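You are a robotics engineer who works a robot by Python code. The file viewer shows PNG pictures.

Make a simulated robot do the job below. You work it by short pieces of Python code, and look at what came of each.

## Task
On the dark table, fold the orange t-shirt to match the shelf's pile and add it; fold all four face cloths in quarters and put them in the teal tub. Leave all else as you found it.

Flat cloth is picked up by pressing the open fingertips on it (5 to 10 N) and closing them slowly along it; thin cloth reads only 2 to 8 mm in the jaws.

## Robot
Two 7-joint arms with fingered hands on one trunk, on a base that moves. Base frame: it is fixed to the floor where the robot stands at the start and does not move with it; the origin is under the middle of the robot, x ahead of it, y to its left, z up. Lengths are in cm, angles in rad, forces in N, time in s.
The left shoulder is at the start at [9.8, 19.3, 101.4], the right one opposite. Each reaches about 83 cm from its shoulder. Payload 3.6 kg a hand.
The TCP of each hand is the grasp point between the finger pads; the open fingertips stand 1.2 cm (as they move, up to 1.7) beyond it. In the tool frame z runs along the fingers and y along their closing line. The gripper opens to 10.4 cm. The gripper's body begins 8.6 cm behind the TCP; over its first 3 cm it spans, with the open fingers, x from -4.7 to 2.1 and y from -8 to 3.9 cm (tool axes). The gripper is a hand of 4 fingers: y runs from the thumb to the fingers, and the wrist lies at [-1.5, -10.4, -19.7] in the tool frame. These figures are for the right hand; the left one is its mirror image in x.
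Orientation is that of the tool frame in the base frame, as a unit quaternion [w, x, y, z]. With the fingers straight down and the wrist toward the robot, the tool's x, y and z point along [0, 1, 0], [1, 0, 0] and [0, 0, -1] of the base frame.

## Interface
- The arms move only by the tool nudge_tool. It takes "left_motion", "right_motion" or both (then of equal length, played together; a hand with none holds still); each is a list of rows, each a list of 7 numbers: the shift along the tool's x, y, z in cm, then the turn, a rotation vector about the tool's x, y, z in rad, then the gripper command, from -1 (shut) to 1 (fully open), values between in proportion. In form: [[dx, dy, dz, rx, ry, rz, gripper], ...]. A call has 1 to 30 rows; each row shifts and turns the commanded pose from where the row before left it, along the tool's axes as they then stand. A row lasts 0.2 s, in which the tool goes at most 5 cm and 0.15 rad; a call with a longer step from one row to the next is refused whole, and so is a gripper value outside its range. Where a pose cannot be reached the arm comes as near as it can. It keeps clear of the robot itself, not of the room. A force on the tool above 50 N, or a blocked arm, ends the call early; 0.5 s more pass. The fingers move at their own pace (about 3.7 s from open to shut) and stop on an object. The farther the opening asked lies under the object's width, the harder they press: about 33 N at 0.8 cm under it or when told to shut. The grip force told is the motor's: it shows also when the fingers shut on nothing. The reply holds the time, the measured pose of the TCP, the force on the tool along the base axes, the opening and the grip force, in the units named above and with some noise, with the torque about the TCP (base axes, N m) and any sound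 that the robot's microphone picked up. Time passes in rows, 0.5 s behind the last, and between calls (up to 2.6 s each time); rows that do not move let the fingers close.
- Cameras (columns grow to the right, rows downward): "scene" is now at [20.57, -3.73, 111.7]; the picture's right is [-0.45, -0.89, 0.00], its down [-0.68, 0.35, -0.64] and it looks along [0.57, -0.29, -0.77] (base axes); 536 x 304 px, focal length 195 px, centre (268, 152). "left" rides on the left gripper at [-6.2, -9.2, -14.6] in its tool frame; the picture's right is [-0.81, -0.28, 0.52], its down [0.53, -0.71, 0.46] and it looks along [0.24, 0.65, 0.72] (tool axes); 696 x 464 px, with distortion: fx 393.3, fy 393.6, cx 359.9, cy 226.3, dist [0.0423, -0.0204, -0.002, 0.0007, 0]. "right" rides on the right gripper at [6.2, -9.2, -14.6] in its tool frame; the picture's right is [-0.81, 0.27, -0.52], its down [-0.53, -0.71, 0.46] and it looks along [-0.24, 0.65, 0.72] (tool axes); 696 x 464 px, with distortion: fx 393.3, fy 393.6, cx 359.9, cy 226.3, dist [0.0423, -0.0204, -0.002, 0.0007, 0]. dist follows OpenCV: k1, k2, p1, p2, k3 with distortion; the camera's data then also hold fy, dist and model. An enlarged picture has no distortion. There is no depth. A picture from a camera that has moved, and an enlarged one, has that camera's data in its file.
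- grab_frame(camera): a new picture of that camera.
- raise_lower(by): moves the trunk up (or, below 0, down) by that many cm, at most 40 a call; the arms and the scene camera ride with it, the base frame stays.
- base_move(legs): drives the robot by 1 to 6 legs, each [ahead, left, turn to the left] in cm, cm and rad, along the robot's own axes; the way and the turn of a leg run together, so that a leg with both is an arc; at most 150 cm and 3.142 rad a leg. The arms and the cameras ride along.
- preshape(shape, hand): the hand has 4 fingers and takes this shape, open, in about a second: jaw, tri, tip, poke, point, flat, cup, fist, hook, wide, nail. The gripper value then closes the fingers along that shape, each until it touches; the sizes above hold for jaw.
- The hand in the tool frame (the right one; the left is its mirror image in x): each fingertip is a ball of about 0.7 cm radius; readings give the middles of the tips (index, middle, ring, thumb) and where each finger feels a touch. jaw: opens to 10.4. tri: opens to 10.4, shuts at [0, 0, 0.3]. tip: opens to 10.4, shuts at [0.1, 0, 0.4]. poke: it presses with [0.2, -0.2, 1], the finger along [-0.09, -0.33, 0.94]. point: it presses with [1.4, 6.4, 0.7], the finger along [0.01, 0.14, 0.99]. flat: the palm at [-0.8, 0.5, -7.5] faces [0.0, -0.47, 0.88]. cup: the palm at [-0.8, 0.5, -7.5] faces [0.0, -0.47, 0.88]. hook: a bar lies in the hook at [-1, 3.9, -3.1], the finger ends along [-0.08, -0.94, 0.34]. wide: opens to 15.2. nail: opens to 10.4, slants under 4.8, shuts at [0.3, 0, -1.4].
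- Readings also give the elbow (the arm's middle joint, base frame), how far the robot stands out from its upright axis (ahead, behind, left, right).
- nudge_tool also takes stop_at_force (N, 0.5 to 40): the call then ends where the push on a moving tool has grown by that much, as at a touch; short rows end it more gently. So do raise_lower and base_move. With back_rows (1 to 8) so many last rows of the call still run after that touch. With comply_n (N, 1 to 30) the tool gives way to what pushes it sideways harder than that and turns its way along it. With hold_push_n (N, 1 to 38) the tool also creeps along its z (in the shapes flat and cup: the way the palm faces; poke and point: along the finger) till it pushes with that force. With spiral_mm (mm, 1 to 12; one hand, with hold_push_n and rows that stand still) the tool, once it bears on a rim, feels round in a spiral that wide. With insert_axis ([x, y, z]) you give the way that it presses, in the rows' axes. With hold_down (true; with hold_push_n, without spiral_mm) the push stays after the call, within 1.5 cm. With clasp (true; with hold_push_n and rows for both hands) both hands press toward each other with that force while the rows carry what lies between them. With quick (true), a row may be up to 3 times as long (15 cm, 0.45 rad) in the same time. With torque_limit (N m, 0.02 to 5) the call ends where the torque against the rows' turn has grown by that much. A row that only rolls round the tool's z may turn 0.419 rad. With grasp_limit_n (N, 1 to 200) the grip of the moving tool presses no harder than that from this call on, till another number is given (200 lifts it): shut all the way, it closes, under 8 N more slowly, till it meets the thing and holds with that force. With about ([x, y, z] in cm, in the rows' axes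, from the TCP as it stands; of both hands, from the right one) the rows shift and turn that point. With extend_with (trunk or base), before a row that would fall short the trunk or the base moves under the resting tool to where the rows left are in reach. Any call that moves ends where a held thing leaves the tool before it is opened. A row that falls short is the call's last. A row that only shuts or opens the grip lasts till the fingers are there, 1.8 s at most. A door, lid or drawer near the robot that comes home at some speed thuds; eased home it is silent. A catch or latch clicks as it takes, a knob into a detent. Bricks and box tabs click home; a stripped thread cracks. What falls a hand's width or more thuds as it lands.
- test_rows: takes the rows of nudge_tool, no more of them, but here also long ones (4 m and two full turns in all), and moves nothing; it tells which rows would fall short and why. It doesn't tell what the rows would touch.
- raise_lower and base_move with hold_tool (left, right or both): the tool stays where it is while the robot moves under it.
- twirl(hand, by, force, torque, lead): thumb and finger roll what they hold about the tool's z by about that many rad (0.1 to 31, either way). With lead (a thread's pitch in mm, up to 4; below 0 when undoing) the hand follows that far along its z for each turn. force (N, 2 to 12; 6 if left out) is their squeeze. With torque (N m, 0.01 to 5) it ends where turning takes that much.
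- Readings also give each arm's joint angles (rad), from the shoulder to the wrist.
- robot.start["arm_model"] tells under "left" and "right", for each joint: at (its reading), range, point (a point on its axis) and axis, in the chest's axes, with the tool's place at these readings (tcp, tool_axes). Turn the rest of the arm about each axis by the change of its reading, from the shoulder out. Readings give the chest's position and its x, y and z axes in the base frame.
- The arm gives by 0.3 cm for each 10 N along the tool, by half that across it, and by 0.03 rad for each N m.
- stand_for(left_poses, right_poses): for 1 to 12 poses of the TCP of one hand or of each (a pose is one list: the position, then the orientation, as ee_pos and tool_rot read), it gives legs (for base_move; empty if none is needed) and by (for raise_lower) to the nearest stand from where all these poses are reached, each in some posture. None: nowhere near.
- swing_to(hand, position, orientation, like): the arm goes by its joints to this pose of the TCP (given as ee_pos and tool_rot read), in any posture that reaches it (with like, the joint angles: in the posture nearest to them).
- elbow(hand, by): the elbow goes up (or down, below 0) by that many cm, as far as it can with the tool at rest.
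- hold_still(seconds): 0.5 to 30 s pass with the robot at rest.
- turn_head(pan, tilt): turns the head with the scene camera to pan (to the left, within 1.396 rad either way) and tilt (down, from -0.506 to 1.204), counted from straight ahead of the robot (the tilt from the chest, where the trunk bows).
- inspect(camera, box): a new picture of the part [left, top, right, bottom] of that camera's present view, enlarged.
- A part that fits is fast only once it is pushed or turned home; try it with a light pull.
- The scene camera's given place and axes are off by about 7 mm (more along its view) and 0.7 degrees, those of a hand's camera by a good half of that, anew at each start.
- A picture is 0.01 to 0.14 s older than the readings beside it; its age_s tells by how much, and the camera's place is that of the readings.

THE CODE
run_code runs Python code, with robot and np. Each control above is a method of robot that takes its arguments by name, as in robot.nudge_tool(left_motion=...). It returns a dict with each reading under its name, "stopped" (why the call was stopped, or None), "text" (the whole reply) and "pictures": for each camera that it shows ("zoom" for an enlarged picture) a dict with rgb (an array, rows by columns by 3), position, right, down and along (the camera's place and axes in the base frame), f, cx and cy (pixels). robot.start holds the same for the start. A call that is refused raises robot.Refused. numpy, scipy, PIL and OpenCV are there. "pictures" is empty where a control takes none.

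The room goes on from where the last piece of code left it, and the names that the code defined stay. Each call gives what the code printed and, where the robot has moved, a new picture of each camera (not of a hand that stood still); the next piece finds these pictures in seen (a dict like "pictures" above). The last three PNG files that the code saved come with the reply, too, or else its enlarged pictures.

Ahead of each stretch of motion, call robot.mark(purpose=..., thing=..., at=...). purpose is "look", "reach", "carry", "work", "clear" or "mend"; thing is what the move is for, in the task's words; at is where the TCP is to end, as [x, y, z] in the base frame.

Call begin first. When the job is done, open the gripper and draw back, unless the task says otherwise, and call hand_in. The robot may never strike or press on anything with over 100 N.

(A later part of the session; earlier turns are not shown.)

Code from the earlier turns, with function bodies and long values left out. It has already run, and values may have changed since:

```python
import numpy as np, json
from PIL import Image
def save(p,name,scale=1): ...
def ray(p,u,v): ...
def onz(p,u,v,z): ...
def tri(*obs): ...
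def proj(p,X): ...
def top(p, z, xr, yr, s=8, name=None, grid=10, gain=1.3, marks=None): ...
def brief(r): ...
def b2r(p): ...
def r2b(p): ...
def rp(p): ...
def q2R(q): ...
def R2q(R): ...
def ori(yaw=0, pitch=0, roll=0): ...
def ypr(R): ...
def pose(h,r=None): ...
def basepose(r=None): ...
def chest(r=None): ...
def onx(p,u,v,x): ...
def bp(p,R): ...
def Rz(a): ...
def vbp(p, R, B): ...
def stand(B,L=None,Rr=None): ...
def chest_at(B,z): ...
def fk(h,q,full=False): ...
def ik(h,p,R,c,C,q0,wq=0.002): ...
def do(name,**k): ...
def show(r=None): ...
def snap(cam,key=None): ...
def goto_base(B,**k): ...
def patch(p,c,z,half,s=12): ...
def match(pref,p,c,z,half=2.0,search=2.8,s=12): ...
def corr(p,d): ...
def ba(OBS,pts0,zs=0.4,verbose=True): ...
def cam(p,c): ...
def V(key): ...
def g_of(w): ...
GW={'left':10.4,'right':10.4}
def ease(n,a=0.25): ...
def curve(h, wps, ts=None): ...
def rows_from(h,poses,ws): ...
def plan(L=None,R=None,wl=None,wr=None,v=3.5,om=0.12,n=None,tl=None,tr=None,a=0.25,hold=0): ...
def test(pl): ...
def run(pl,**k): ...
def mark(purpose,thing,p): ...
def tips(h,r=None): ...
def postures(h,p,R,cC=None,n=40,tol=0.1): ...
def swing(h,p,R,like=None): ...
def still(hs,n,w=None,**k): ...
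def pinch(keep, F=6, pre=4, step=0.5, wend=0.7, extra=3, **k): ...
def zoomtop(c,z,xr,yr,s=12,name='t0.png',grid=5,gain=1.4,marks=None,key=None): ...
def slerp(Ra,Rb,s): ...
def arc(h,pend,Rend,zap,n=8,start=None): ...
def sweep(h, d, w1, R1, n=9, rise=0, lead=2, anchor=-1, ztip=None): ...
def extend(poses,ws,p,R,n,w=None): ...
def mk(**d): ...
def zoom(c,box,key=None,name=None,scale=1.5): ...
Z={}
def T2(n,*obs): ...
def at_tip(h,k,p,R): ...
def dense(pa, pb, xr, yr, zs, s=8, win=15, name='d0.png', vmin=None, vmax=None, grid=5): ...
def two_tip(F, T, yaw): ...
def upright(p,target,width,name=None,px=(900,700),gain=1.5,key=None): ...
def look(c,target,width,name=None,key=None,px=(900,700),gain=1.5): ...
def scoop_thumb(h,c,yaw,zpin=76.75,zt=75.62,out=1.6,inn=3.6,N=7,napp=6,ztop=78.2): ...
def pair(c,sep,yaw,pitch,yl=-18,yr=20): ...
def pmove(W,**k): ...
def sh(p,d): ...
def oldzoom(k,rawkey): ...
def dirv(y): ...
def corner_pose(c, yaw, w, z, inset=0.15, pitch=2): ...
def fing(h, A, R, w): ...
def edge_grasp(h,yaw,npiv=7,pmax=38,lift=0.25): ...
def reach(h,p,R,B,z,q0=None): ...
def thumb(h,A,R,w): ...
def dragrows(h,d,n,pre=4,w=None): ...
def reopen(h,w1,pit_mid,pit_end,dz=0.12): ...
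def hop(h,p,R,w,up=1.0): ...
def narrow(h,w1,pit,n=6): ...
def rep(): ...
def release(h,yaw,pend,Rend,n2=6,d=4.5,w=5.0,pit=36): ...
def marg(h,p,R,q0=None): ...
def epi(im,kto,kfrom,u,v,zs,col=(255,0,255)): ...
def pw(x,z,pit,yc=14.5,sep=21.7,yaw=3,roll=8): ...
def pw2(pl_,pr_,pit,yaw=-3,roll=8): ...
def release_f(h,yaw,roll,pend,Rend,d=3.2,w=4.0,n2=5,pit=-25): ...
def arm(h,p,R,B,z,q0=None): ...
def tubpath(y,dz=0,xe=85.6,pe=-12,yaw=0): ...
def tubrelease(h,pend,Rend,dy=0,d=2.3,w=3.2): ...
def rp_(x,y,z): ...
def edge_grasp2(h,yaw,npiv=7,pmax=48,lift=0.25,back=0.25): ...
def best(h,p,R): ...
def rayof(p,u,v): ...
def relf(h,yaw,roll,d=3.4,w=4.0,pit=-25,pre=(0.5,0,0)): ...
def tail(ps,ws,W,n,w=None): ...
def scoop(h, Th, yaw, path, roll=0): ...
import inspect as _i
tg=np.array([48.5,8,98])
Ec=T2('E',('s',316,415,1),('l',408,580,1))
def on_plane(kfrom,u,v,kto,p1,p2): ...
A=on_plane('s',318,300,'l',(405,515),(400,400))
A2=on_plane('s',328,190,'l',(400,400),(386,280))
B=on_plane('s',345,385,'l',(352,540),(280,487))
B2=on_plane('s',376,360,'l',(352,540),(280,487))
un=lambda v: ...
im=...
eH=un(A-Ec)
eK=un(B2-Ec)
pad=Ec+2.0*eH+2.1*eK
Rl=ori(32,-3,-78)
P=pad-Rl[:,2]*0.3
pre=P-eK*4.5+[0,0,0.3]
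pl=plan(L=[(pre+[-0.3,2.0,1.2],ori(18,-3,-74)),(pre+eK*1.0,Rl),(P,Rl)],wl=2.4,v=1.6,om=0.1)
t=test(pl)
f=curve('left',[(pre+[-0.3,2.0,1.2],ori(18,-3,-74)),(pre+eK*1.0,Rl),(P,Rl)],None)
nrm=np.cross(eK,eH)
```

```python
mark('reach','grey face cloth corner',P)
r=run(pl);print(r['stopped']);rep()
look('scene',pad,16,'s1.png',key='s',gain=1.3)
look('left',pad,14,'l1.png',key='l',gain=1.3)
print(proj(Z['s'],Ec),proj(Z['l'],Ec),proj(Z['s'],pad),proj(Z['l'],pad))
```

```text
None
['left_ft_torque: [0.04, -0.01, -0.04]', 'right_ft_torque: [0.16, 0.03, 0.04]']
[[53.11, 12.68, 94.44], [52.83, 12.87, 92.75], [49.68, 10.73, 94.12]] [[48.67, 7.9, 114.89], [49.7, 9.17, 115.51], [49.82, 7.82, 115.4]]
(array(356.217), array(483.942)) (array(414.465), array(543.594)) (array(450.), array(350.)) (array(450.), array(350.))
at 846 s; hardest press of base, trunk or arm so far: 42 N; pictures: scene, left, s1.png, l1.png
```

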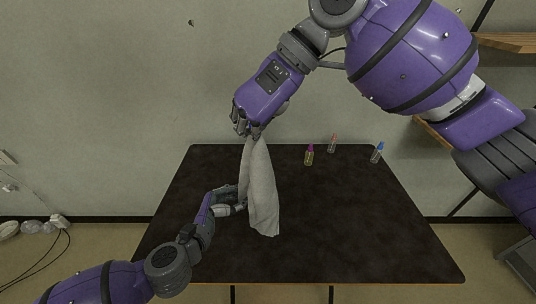

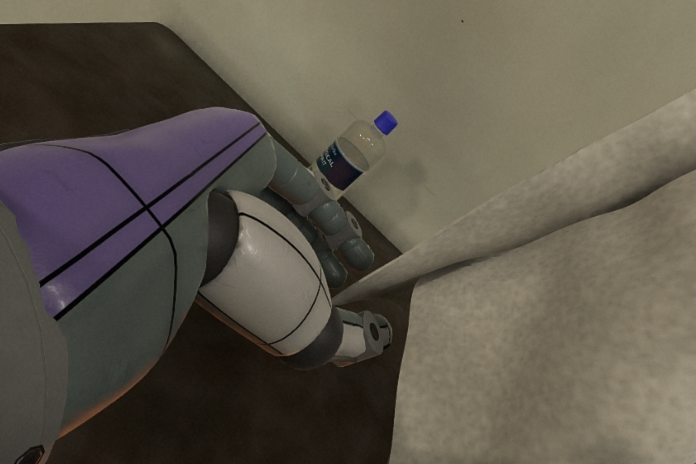

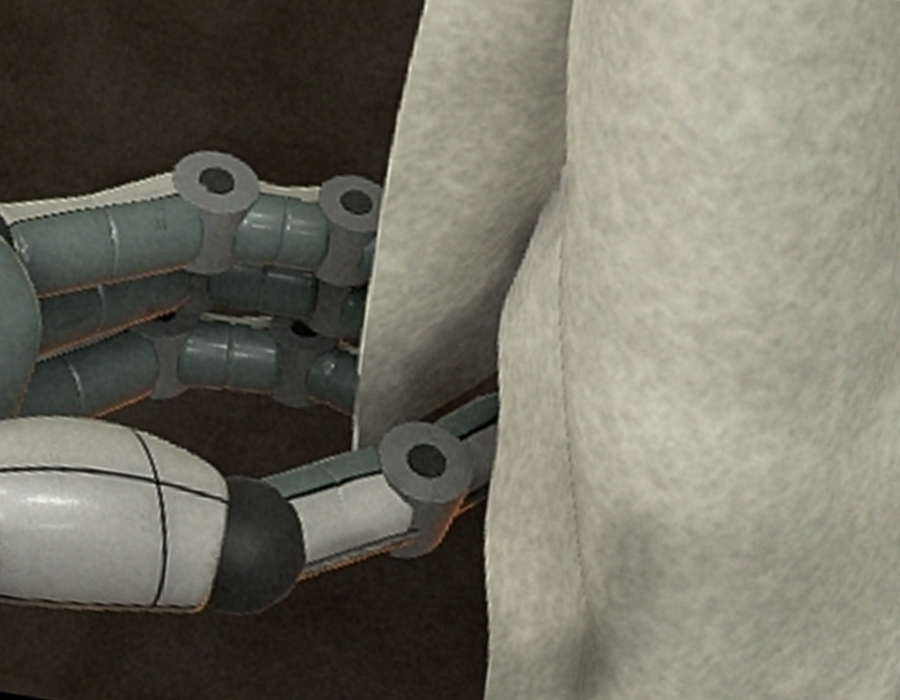

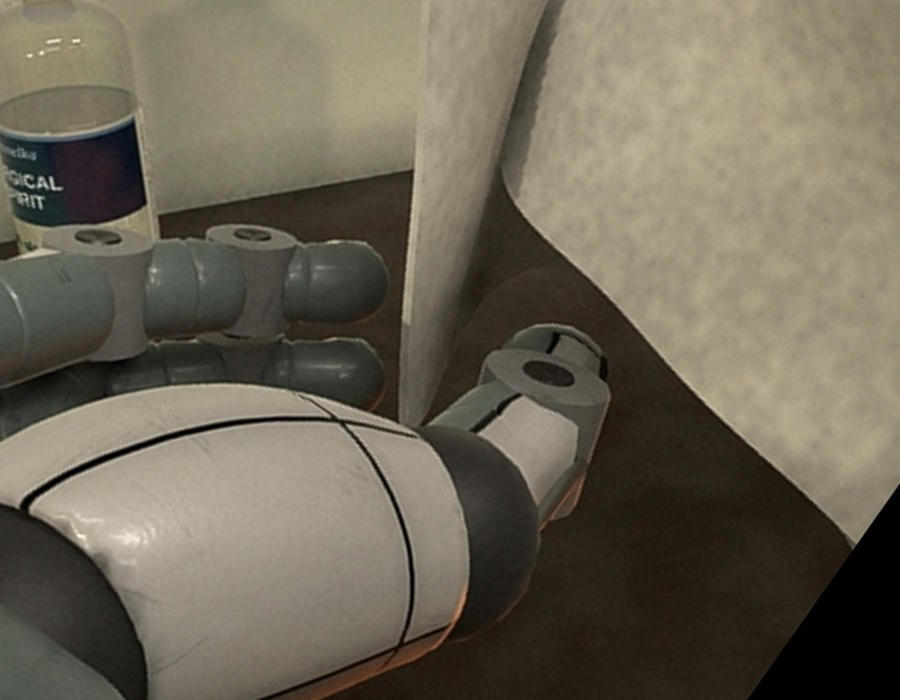

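```python
mark('reach','grey face cloth corner',P)
r=do('nudge_tool',left_motion=[[0,0,0,0,0,0,g_of(w)] for w in (1.9,1.4,0.9)]+[[0,0,0,0,0,0,-1]]*3,grasp_limit_n=18);GW['left']=0
print(r['stopped'],r['left_width'],r['left_grip_force'],r['right_width']);rep()
look('scene',pad,16,'s1.png',key='s',gain=1.3)
look('left',pad,14,'l1.png',key='l',gain=1.3)
print([l for l in r['text'].split('\n') if 'touch' in l])
```

```text
None 0.57 18.5 0.0
['left_ft_torque: [0.04, -0.01, -0.04]', 'right_ft_torque: [0.14, 0.02, 0.03]']
[[52.17, 12.14, 94.58], [51.77, 12.46, 92.91], [51.14, 11.98, 94.18]] [[48.66, 7.89, 114.88], [49.7, 9.15, 115.5], [49.82, 7.8, 115.39]]
[]
at 849 s; hardest press of base, trunk or arm so far: 42 N; pictures: scene, left, s1.png, l1.png
```

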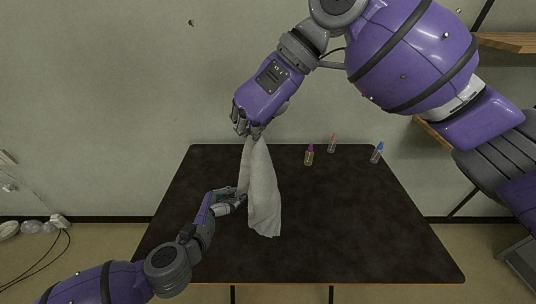

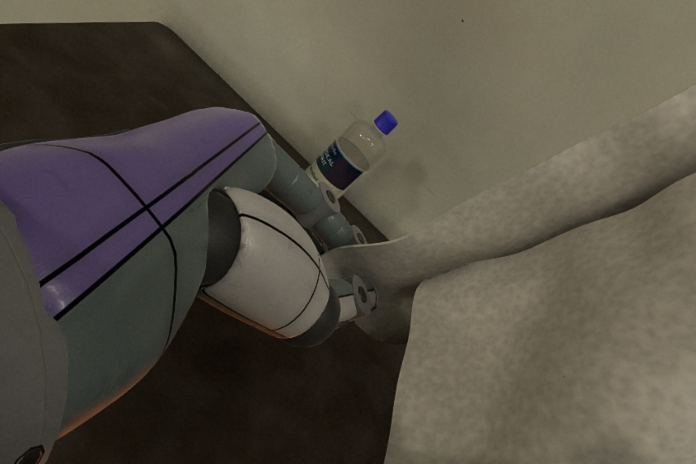

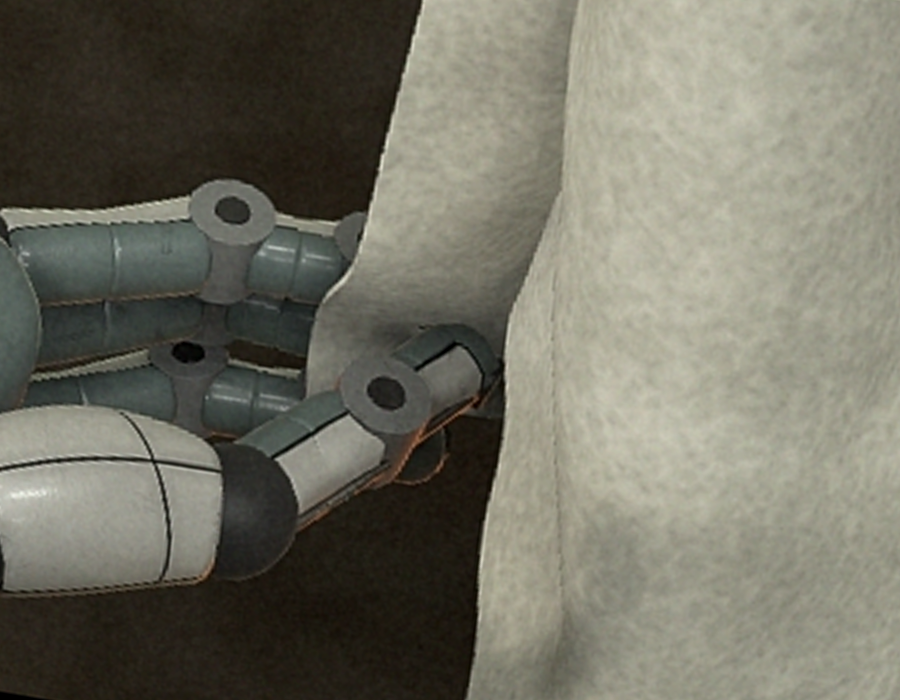

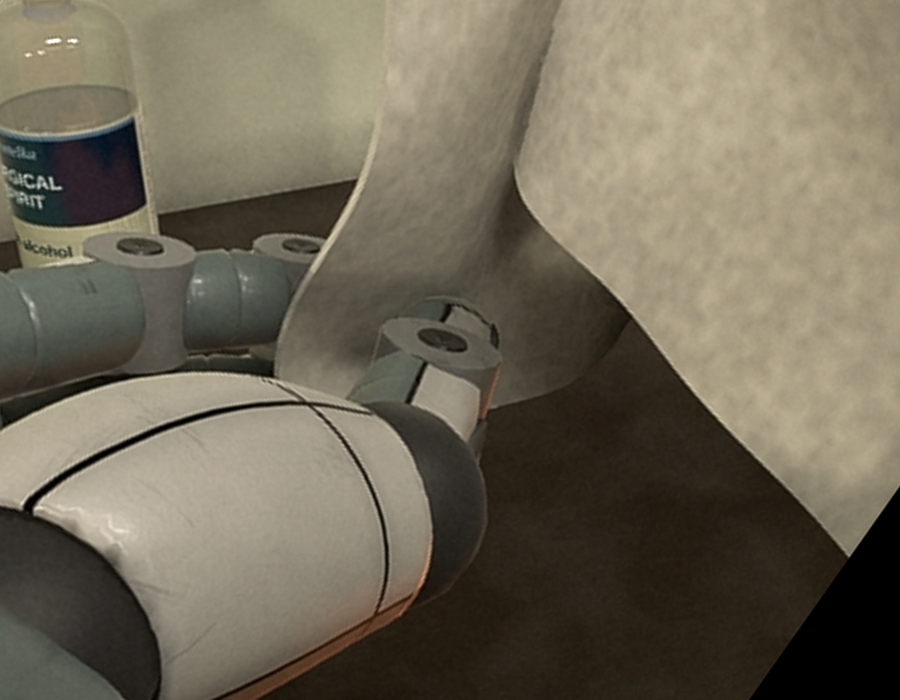

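```python
PSI=-45;dd_=dirv(PSI);nn_=dirv(PSI+90)
pL,RL=pose('left');pR,RR=pose('right');C0_=(pL+pR)/2;u0=un(pL-pR);s0=np.linalg.norm(pL-pR);print(s0)
C1=np.array([48.8,14.5,104.5]);WL=[];WR=[]
for s in (0.25,0.5,0.75,1):
    el=np.arcsin(u0[2])*(1-s);az=np.arctan2(u0[1],u0[0])*(1-s)**2+np.radians(PSI+90)*(1-(1-s)**2)
    u=np.array([np.cos(el)*np.cos(az),np.cos(el)*np.sin(az),np.sin(el)]);sep=np.interp(s,[0,0.25,0.75,1],[s0,20.9,20.6,21.0]);C=C0_+(C1-C0_)*s
    sy=1-(1-s)**1.5
    WL.append((C+u*sep/2,ori(32+(PSI-32)*sy,-3+3*s,-78+90*s)));WR.append((C-u*sep/2,ori(136+(PSI+180-136)*s,-8+5*s,-28-22*s)))
ts=[0,0.25,0.5,0.75,1]
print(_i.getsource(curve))
pl=plan(L=WL,R=WR,tl=ts,tr=ts,v=2.0,om=0.11)
t=test(pl);print('short' in t,len(pl['left'][0]))
```

```text
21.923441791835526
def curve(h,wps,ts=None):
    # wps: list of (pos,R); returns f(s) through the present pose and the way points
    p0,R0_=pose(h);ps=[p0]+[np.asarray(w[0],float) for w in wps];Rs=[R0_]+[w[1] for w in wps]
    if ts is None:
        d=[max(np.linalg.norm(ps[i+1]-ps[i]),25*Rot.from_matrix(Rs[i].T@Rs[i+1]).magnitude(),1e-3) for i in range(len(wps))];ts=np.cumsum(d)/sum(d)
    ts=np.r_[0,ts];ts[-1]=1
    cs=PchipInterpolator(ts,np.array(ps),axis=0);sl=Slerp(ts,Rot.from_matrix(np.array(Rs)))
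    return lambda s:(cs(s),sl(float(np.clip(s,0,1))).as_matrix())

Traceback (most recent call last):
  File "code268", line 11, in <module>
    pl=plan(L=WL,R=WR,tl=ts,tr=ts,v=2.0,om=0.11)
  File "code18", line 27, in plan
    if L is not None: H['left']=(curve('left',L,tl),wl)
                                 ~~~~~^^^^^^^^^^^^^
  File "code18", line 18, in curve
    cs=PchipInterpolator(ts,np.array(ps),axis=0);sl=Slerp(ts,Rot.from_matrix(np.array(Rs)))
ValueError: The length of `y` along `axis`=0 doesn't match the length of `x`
at 849 s; hardest press of base, trunk or arm so far: 42 N; pictures: none, as the robot has not moved
```

```python
ts=[0.25,0.5,0.75,1]
pl=plan(L=WL,R=WR,tl=ts,tr=ts,v=2.0,om=0.11,wl=0,wr=0)
t=test(pl);print('short' in t,len(pl['left'][0]))
fl=curve('left',WL,ts);fr=curve('right',WR,ts);print([round(np.linalg.norm(fl(s)[0]-fr(s)[0]),1) for s in np.linspace(0,1,13)])
if 'short' not in t:
    mark('work','grey face cloth: spread',WL[-1][0])
    r=run(pl);print(r['stopped'],r['left_width'],r['right_width'],r['left_contact_force'],r['right_contact_force']);rep()
    look('scene',C1+[0,0,-10],44,'s1.png',key='s',gain=1.3)
    look('left',C1+[0,0,-8],44,'l1.png',key='l',gain=1.3)
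    look('right',C1+[0,0,-8],44,'r1.png',key='r',gain=1.3)
```

```text
test(29 rows): every row is in reach
left fingertips at the last pose, as now bent (base frame): [[60.1, -1.9, 104.1], [61.5, -0.9, 104.6], [62.9, -0.3, 105.1], [60.1, -0.7, 104.5]]
right fingertips at the last pose, as now bent (base frame): [[40.8, -8.9, 103.8], [41.8, -8.2, 105.0], [42.6, -8.2, 106.7], [41.6, -9.5, 104.5]]
False 29
[np.float64(21.9), np.float64(21.5), np.float64(21.1), np.float64(20.9), np.float64(20.8), np.float64(20.8), np.float64(20.8), np.float64(20.7), np.float64(20.6), np.float64(20.6), np.float64(20.6), np.float64(20.8), np.float64(21.0)]
None 0.13 0.0 [0.9, -1.0, -0.4] [-0.6, -2.9, 1.9]
['left_ft_torque: [0.12, 0.11, -0.02]', 'right_ft_torque: [0.12, 0.08, 0.13]']
[[56.41, 20.94, 104.04], [57.33, 22.39, 104.54], [56.12, 21.88, 104.53]] [[41.1, 7.17, 103.84], [41.95, 8.14, 105.02], [42.14, 6.9, 104.5]]
at 855 s; hardest press of base, trunk or arm so far: 42 N; pictures: scene, right, left, s1.png, l1.png, r1.png
```

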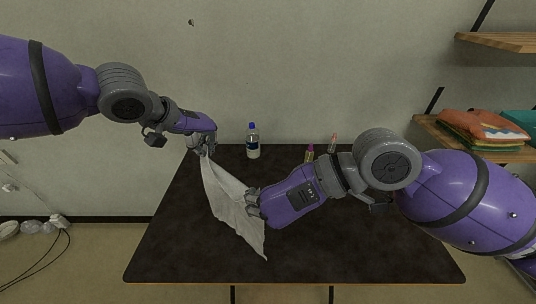

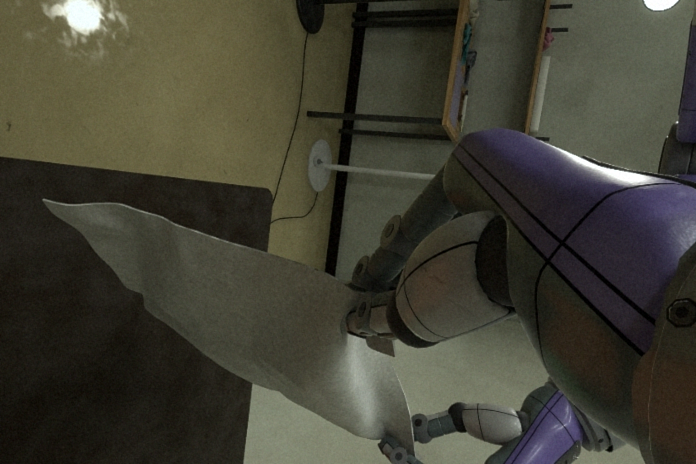

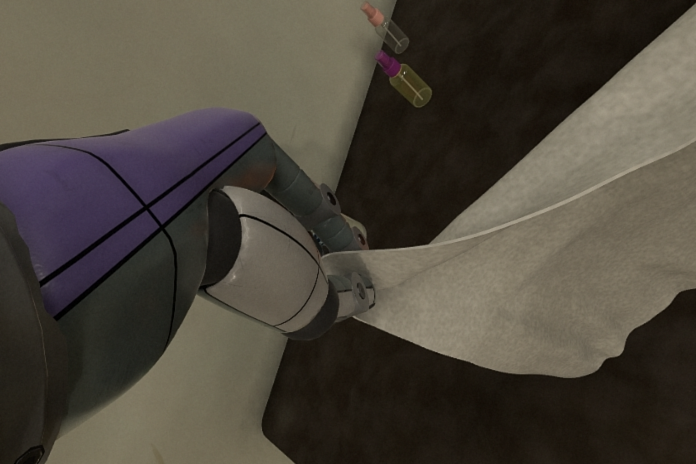

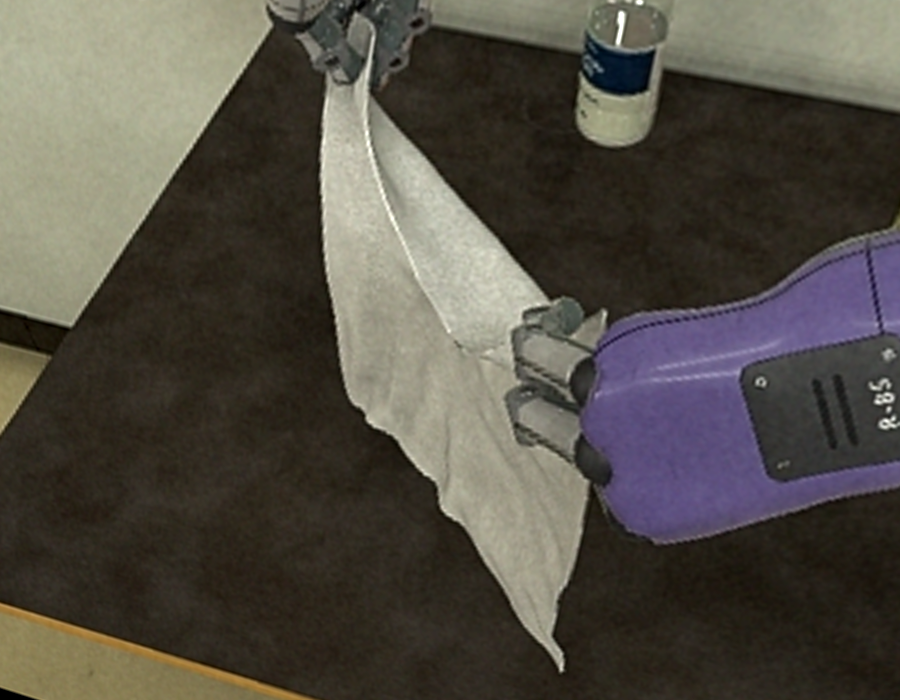

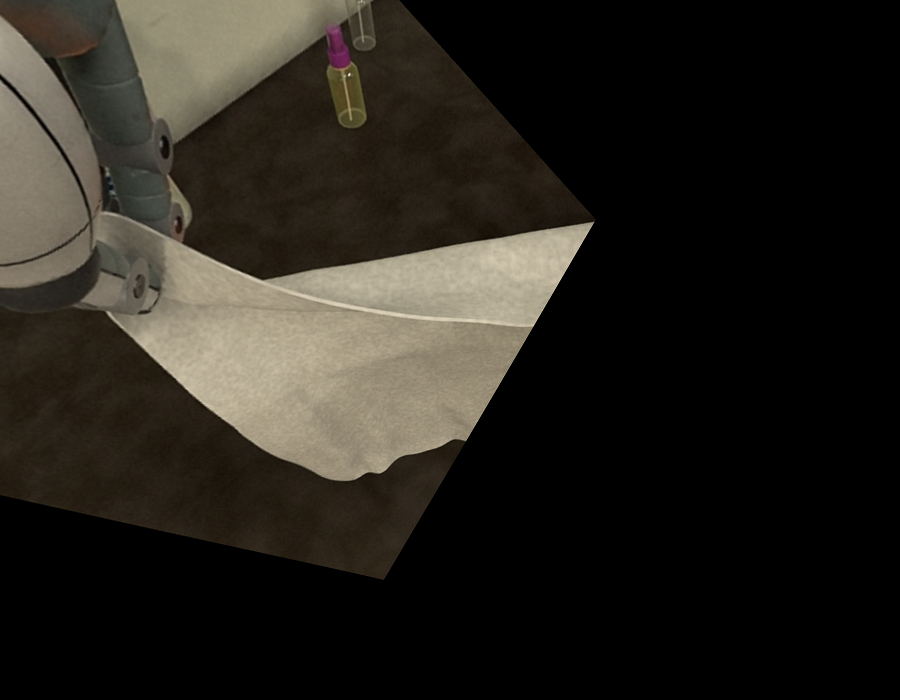

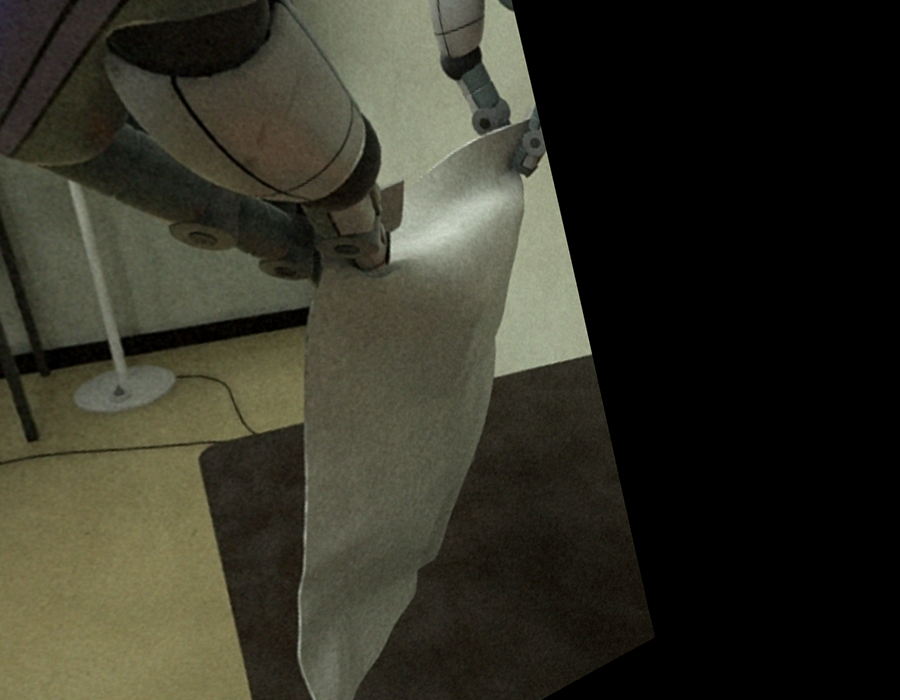

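```python
tg=C1+[0,0,-21]
look('scene',tg,34,'s1.png',key='s',gain=1.3)
look('right',tg,34,'r1.png',key='r',gain=1.5)
look('left',tg+nn_*6,26,'l1.png',key='l',gain=1.3)
for k in 'srl': print(k,[np.round(proj(Z[k],C1+[0,0,-23]+nn_*s)).tolist() for s in (-12.5,0,12.5)])
```

```text
s [[615.0, 647.0], [450.0, 377.0], [312.0, 152.0]]
r [[315.0, 661.0], [450.0, 387.0], [537.0, 211.0]]
l [[1034.0, 644.0], [631.0, 455.0], [263.0, 282.0]]
at 855 s; hardest press of base, trunk or arm so far: 42 N; pictures: s1.png, r1.png, l1.png
```

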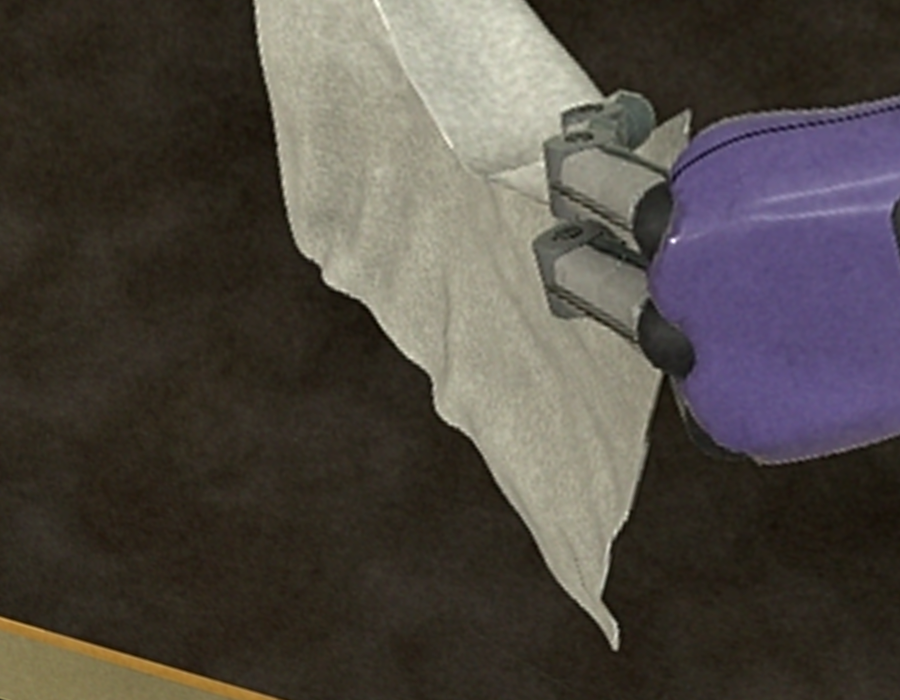

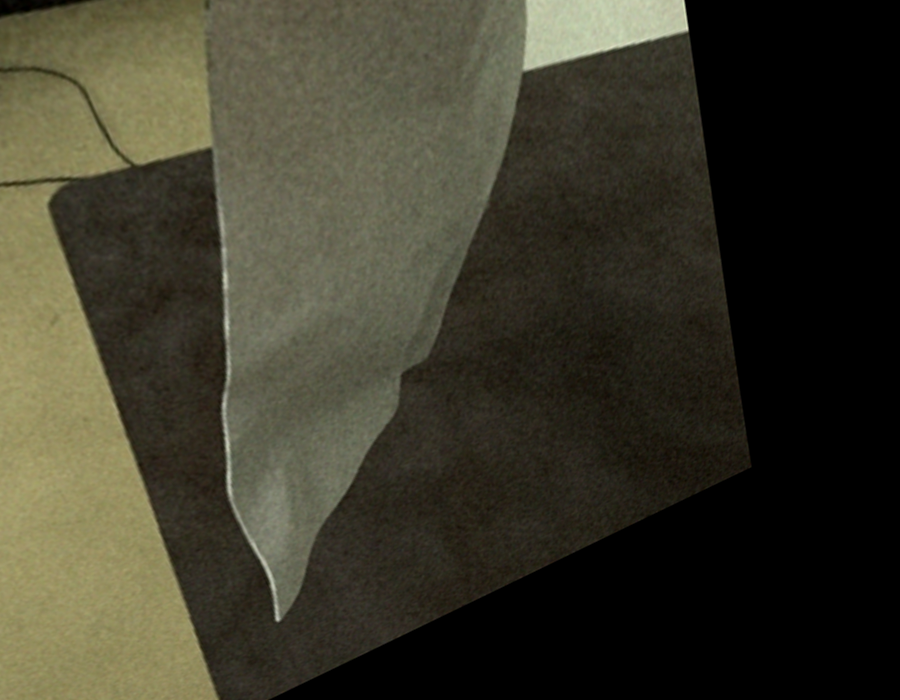

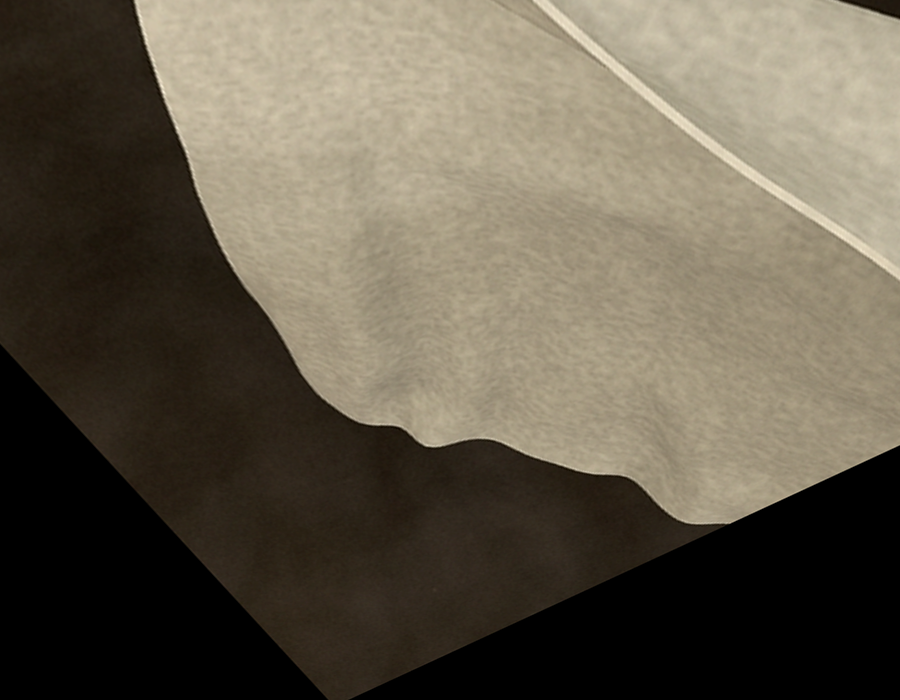

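```python
def loc(X): return np.round([(X-C1)@dd_,(X-C1)@nn_,X[2]],1)
Gq=T2('G',('s',617,650,1),('r',278,621,1));print(loc(Gq))
w1=T2('w',('s',447,418,1),('l',690,522,1));print(loc(w1))
w2=T2('w',('s',327,283,1),('l',430,446,1));print(loc(w2))
w3=T2('w',('s',297,245,1),('l',330,405,1));print(loc(w3))
for X in (w1,w2,w3): print(proj(Z['r'],X))
im=Z['r']['rgb'].copy()
for (u,v,col) in [(297,245,(255,0,255)),(280,170,(0,255,0)),(262,50,(0,255,255))]: im=epi(im,'r','s',u,v,np.arange(78,95,2),col)
Image.fromarray(im).save('e1.png')
```

```text
G [38.97  5.62 84.24] [0.18, 0.18]
[ -0.7 -13.2  84.2]
w [46.27 13.88 82.85] [0.05, 0.05]
[-1.4 -2.2 82.8]
w [50.7  20.15 82.82] [0.01, 0.01]
[-2.7  5.3 82.8]
w [53.37 22.54 80.78] [0.0, 0.0]
[-2.5  8.9 80.8]
(array(395.682), array(393.42))
(array(432.667), array(266.212))
(array(463.716), array(256.055))
at 855 s; hardest press of base, trunk or arm so far: 42 N; pictures: e1.png
```

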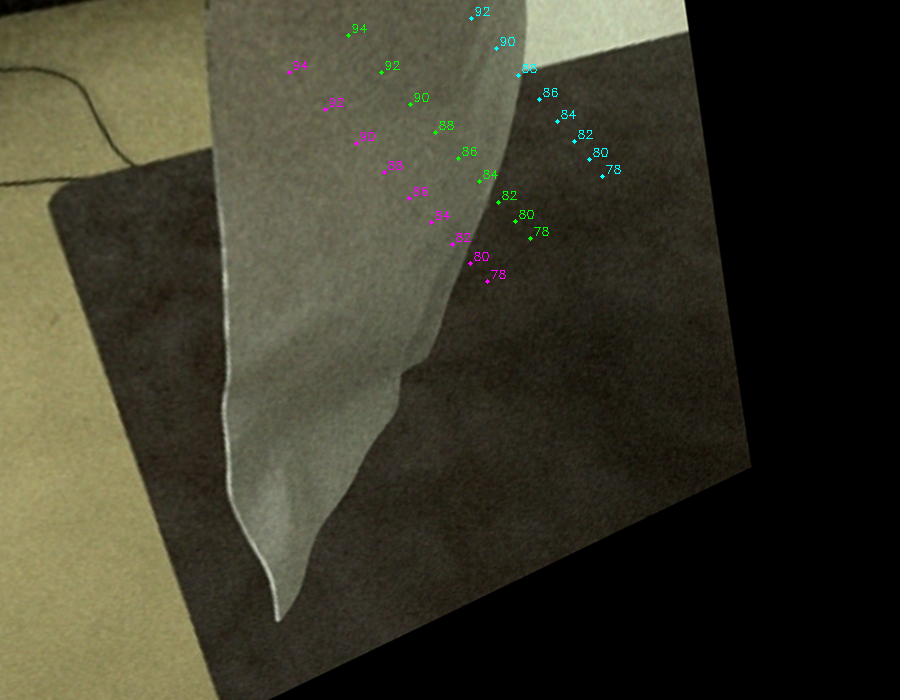

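```python
pR,RR=pose('right');pL,RL=pose('left')
look('scene',pR,14,'s1.png',key='s',gain=1.3)
look('right',pR,12,'r1.png',key='r',gain=1.6)
look('scene',pL,12,'s2.png',key='s2',gain=1.4)
```

```text
at 855 s; hardest press of base, trunk or arm so far: 42 N; pictures: s1.png, r1.png, s2.png
```

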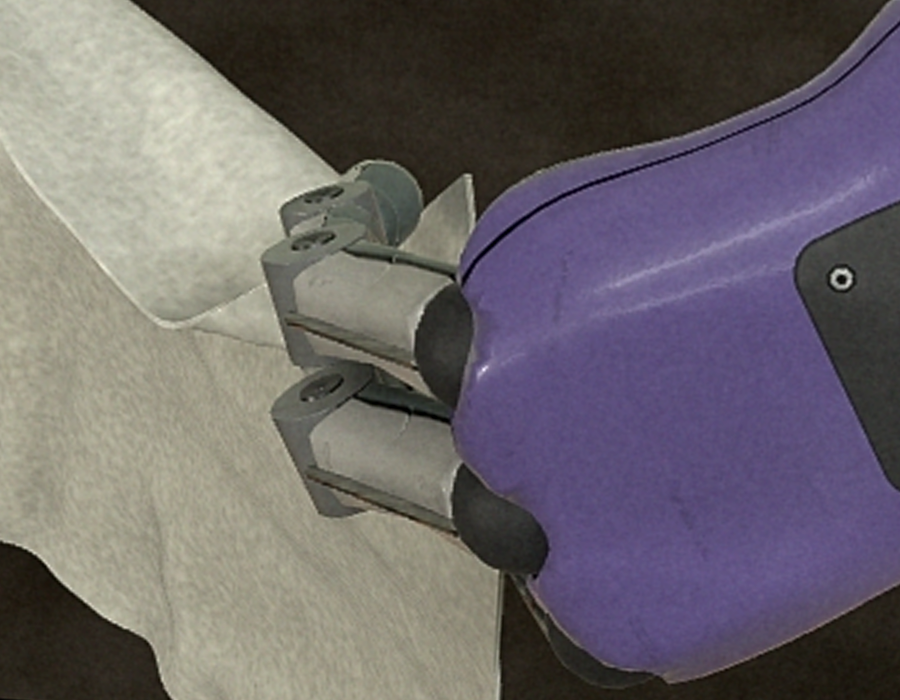

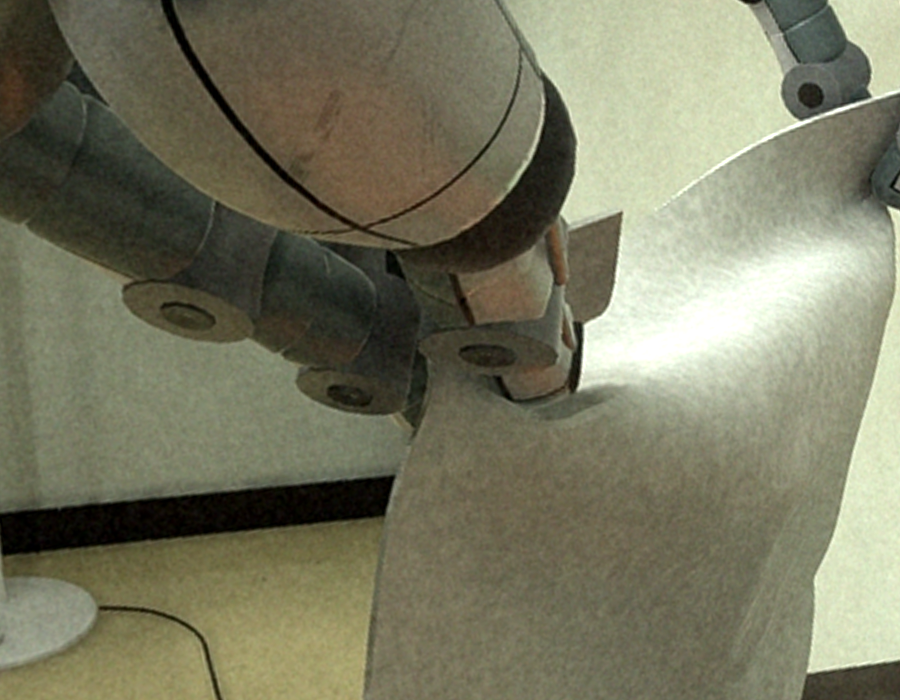

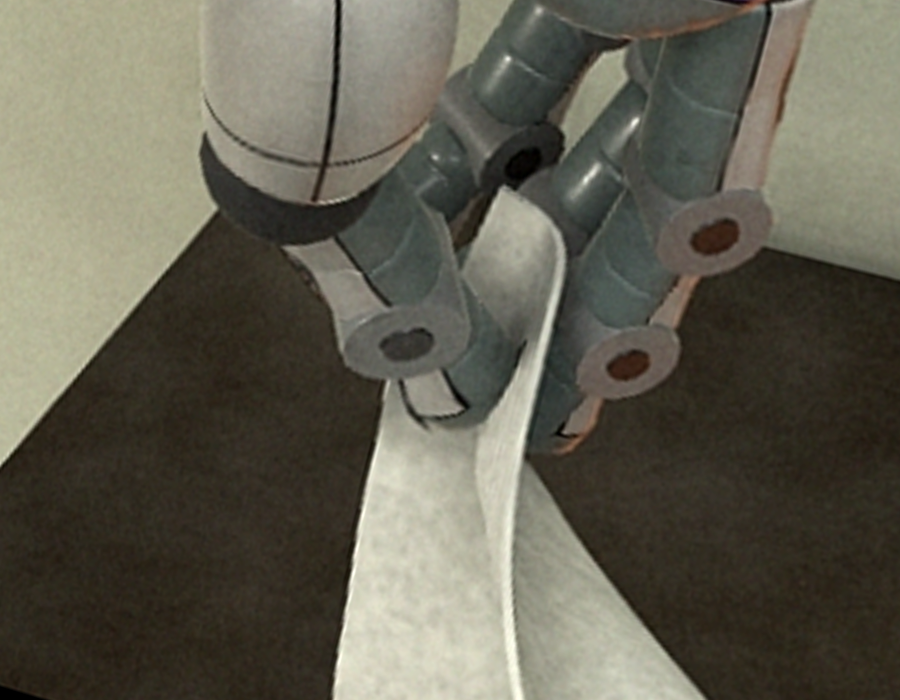

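```python
Hq=T2('H',('s',469,173,1),('r',622,211,1));print(RR.T@(Hq-pR),loc(Hq),np.linalg.norm(Hq-pR))
o,d=ray(Z['s2'],503,186)
for t in np.arange(-3,3.1,1):
    X=o+d*(np.linalg.norm(pL-o)+t);print(t,(RL.T@(X-pL)).round(1))
print(loc(pR),loc(pL))
```

```text
H [ 43.61   6.97 106.28] [0.09, 0.09]
[-2.247 -1.767  0.093] [  1.7  -9.  106.3] 2.8594519797452542
-3.0 [-0.6  0.2 -3.7]
-2.0 [ 0.   0.5 -3. ]
-1.0 [ 0.7  0.8 -2.3]
0.0 [ 1.3  1.1 -1.5]
1.0 [ 1.9  1.4 -0.8]
2.0 [ 2.5  1.7 -0.1]
3.0 [3.2 2.  0.6]
[ -0.  -10.5 104.5] [ -0.   10.5 104.5]
at 855 s; hardest press of base, trunk or arm so far: 42 N; pictures: none, as the robot has not moved
```

```python
C2=np.array([48.8,16.5,0])
def pw3(s,z,pit,ds=0,dz=2.4,sep=21.2,rl=12,rr=-50,k=1.0):
    h=np.sqrt(sep**2-ds**2-dz**2)/2
    return (C2+dd_*(s+ds*0.3)+nn_*h+[0,0,z+dz*0.35],ori(PSI,-pit*k,rl)),(C2+dd_*(s-ds*0.7)-nn_*h+[0,0,z-dz*0.65],ori(PSI+180,pit,rr))
W=[pw3(0,101.5,7,0,2.8,rl=16,rr=-50),pw3(4.3,96.6,13,0.3,2.7,rl=16,rr=-50),pw3(11.3,90.2,15,0.8,2.2,rl=14),pw3(18.0,84.9,9,1.4,1.6)]
pl=pmove(W,v=2.2,wl=0,wr=0)
t=test(pl);print('short' in t,len(pl['left'][0]))
print(marg('left',*W[-1][0]));print(marg('right',*W[-1][1]));print(marg('right',*W[0][1]))
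if 'short' not in t:
    mark('work','grey face cloth: first fold',W[-1][0][0])
    r=run(pl);print(r['stopped'],r['left_width'],r['right_width'],r['left_contact_force'],r['right_contact_force']);rep()
    zoomtop('scene',75.2,(34,72),(-8,32),22,'top.png',True,1.3)
    look('scene',C2+dd_*6+[0,0,78],44,'s1.png',key='s',gain=1.3)
```

```text
test(20 rows): every row is in reach
left fingertips at the last pose, as now bent (base frame): [[68.2, -16.8, 84.8], [69.5, -15.9, 85.4], [70.8, -15.1, 86.0], [68.2, -15.9, 85.4]]
right fingertips at the last pose, as now bent (base frame): [[48.2, -22.5, 83.2], [49.2, -22.1, 84.4], [50.1, -22.4, 86.0], [49.0, -23.3, 83.6]]
False 20
ep 0.0 er 0.0 marg 0.48 q [ 1.72  0.08 -1.91  0.58  1.72 -0.68 -0.35] elbow [ 37.  25. 116.]
ep 0.0 er 0.0 marg 0.41 q [ 0.97  0.53 -0.69  1.12  1.93 -1.29 -2.59] elbow [ 25. -28. 102.]
ep 0.0 er 0.0 marg 0.43 q [ 1.05  0.73 -0.91  2.08  1.65 -0.9  -1.7 ] elbow [ 24. -33. 106.]
None 0.13 0.0 [0.8, -1.0, -0.2] [-0.3, -2.6, 1.8]
['left_ft_torque: [0.14, 0.11, 0.0]', 'right_ft_torque: [0.03, 0.08, 0.11]']
[[69.38, 10.09, 84.82], [70.45, 11.47, 85.48], [69.15, 10.96, 85.46]] [[53.01, -2.72, 83.24], [54.02, -1.93, 84.43], [54.08, -3.0, 83.6]]
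at 860 s; hardest press of base, trunk or arm so far: 42 N; pictures: scene, right, left, top.png, s1.png
```

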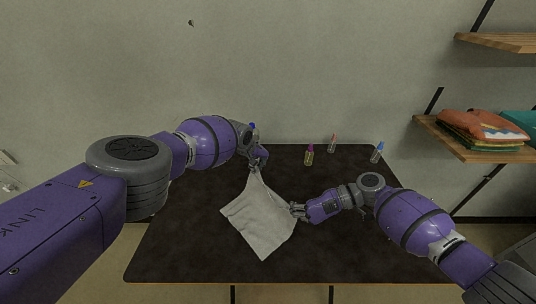

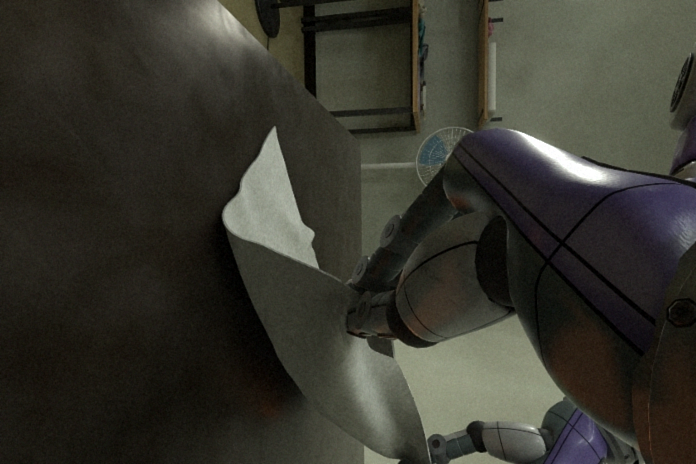

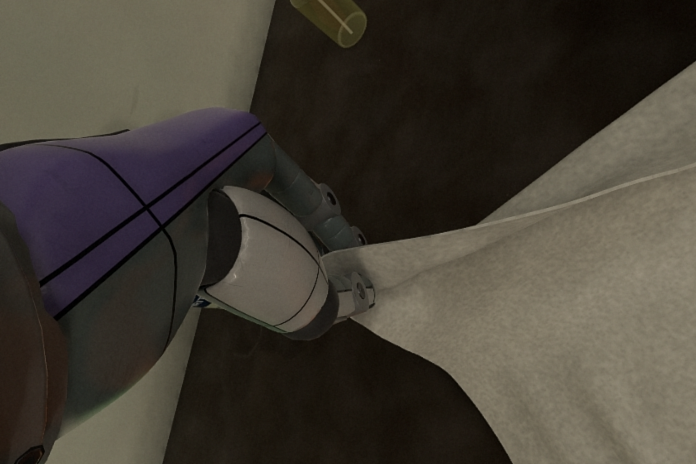

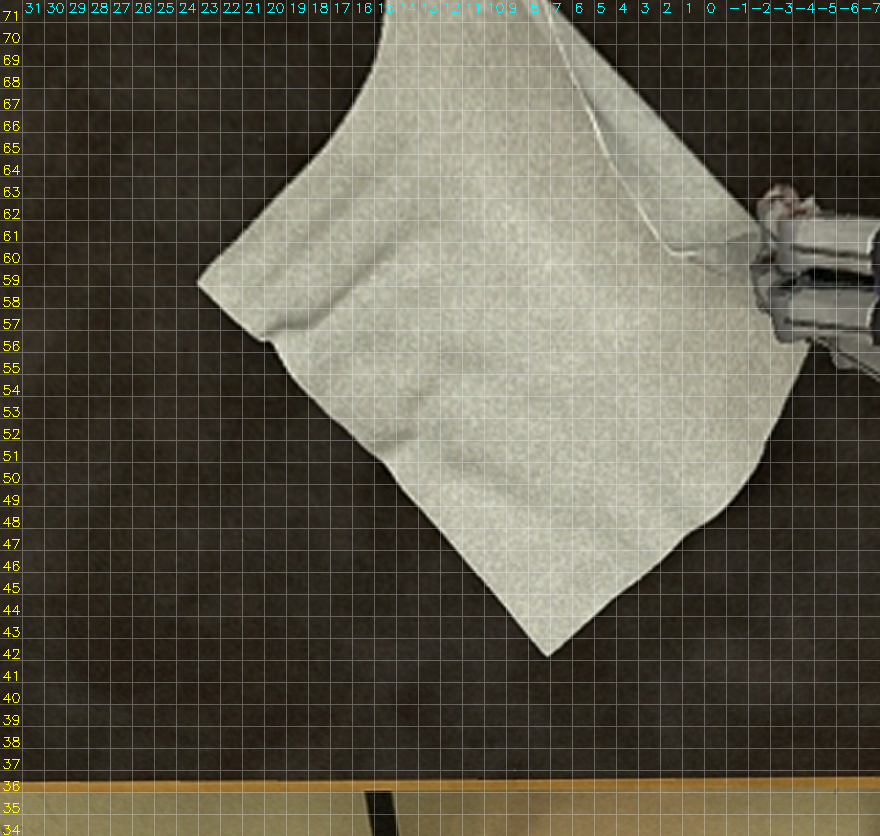

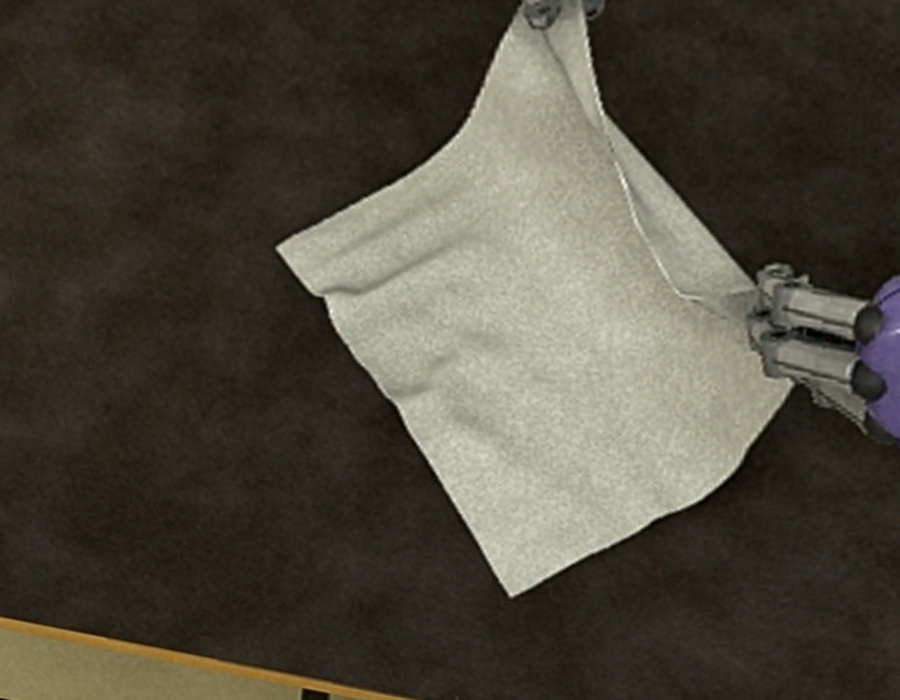

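```python
def PL(s,n,z): return C2+dd_*s+nn_*n+[0,0,z]
WL=[(PL(15.0,10.6,85.2),ori(PSI-1,4,12)),(PL(9.8,10.7,83.0),ori(PSI-2,17,12)),(PL(6.4,10.7,79.7),ori(PSI-2,27,11)),(PL(4.3,10.7,77.3),ori(PSI-2,32,10))]
WR=[(PL(14.2,-10.5,83.6),ori(PSI+179,-3,-50)),(PL(9.6,-10.4,82.0),ori(PSI+178,-14,-49)),(PL(6.5,-10.35,79.4),ori(PSI+178,-22,-47)),(PL(4.7,-10.35,77.6),ori(PSI+178,-26,-45))]
ts=[0.25,0.58,0.83,1]
pl=plan(L=WL,R=WR,tl=ts,tr=ts,v=1.7,om=0.09,wl=0,wr=0)
t=test(pl);print('short' in t,len(pl['left'][0]))
if 'short' not in t:
    mark('work','grey face cloth: first fold',WL[-1][0])
    r=run(pl);print(r['stopped'],r['left_width'],r['right_width'],r['left_contact_force'],r['right_contact_force']);rep()
    zoomtop('scene',75.6,(34,72),(-8,32),22,'top.png',True,1.3)
    look('right',PL(6,-8,76),22,'r1.png',key='r',gain=1.6)
    look('left',PL(6,8,76),22,'l1.png',key='l',gain=1.3)
```

```text
test(15 rows): every row is in reach
left fingertips at the last pose, as now bent (base frame): [[62.8, -4.1, 77.3], [64.2, -3.0, 77.6], [65.4, -1.9, 77.8], [62.9, -3.0, 77.3]]
right fingertips at the last pose, as now bent (base frame): [[43.7, -11.6, 76.9], [44.6, -10.5, 77.8], [45.3, -9.9, 79.4], [44.4, -12.0, 77.7]]
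False 15
None 0.1 0.0 [0.9, -1.2, 0.0] [-1.4, -2.8, 1.9]
['left_ft_torque: [0.11, 0.05, -0.06]', 'right_ft_torque: [0.28, 0.0, 0.15]']
[[59.7, 19.88, 77.41], [60.52, 21.44, 77.61], [59.45, 20.98, 77.18]] [[44.77, 5.75, 76.83], [45.42, 7.05, 77.8], [45.53, 5.8, 77.73]]
at 863 s; hardest press of base, trunk or arm so far: 42 N; pictures: scene, right, left, top.png, r1.png, l1.png
```

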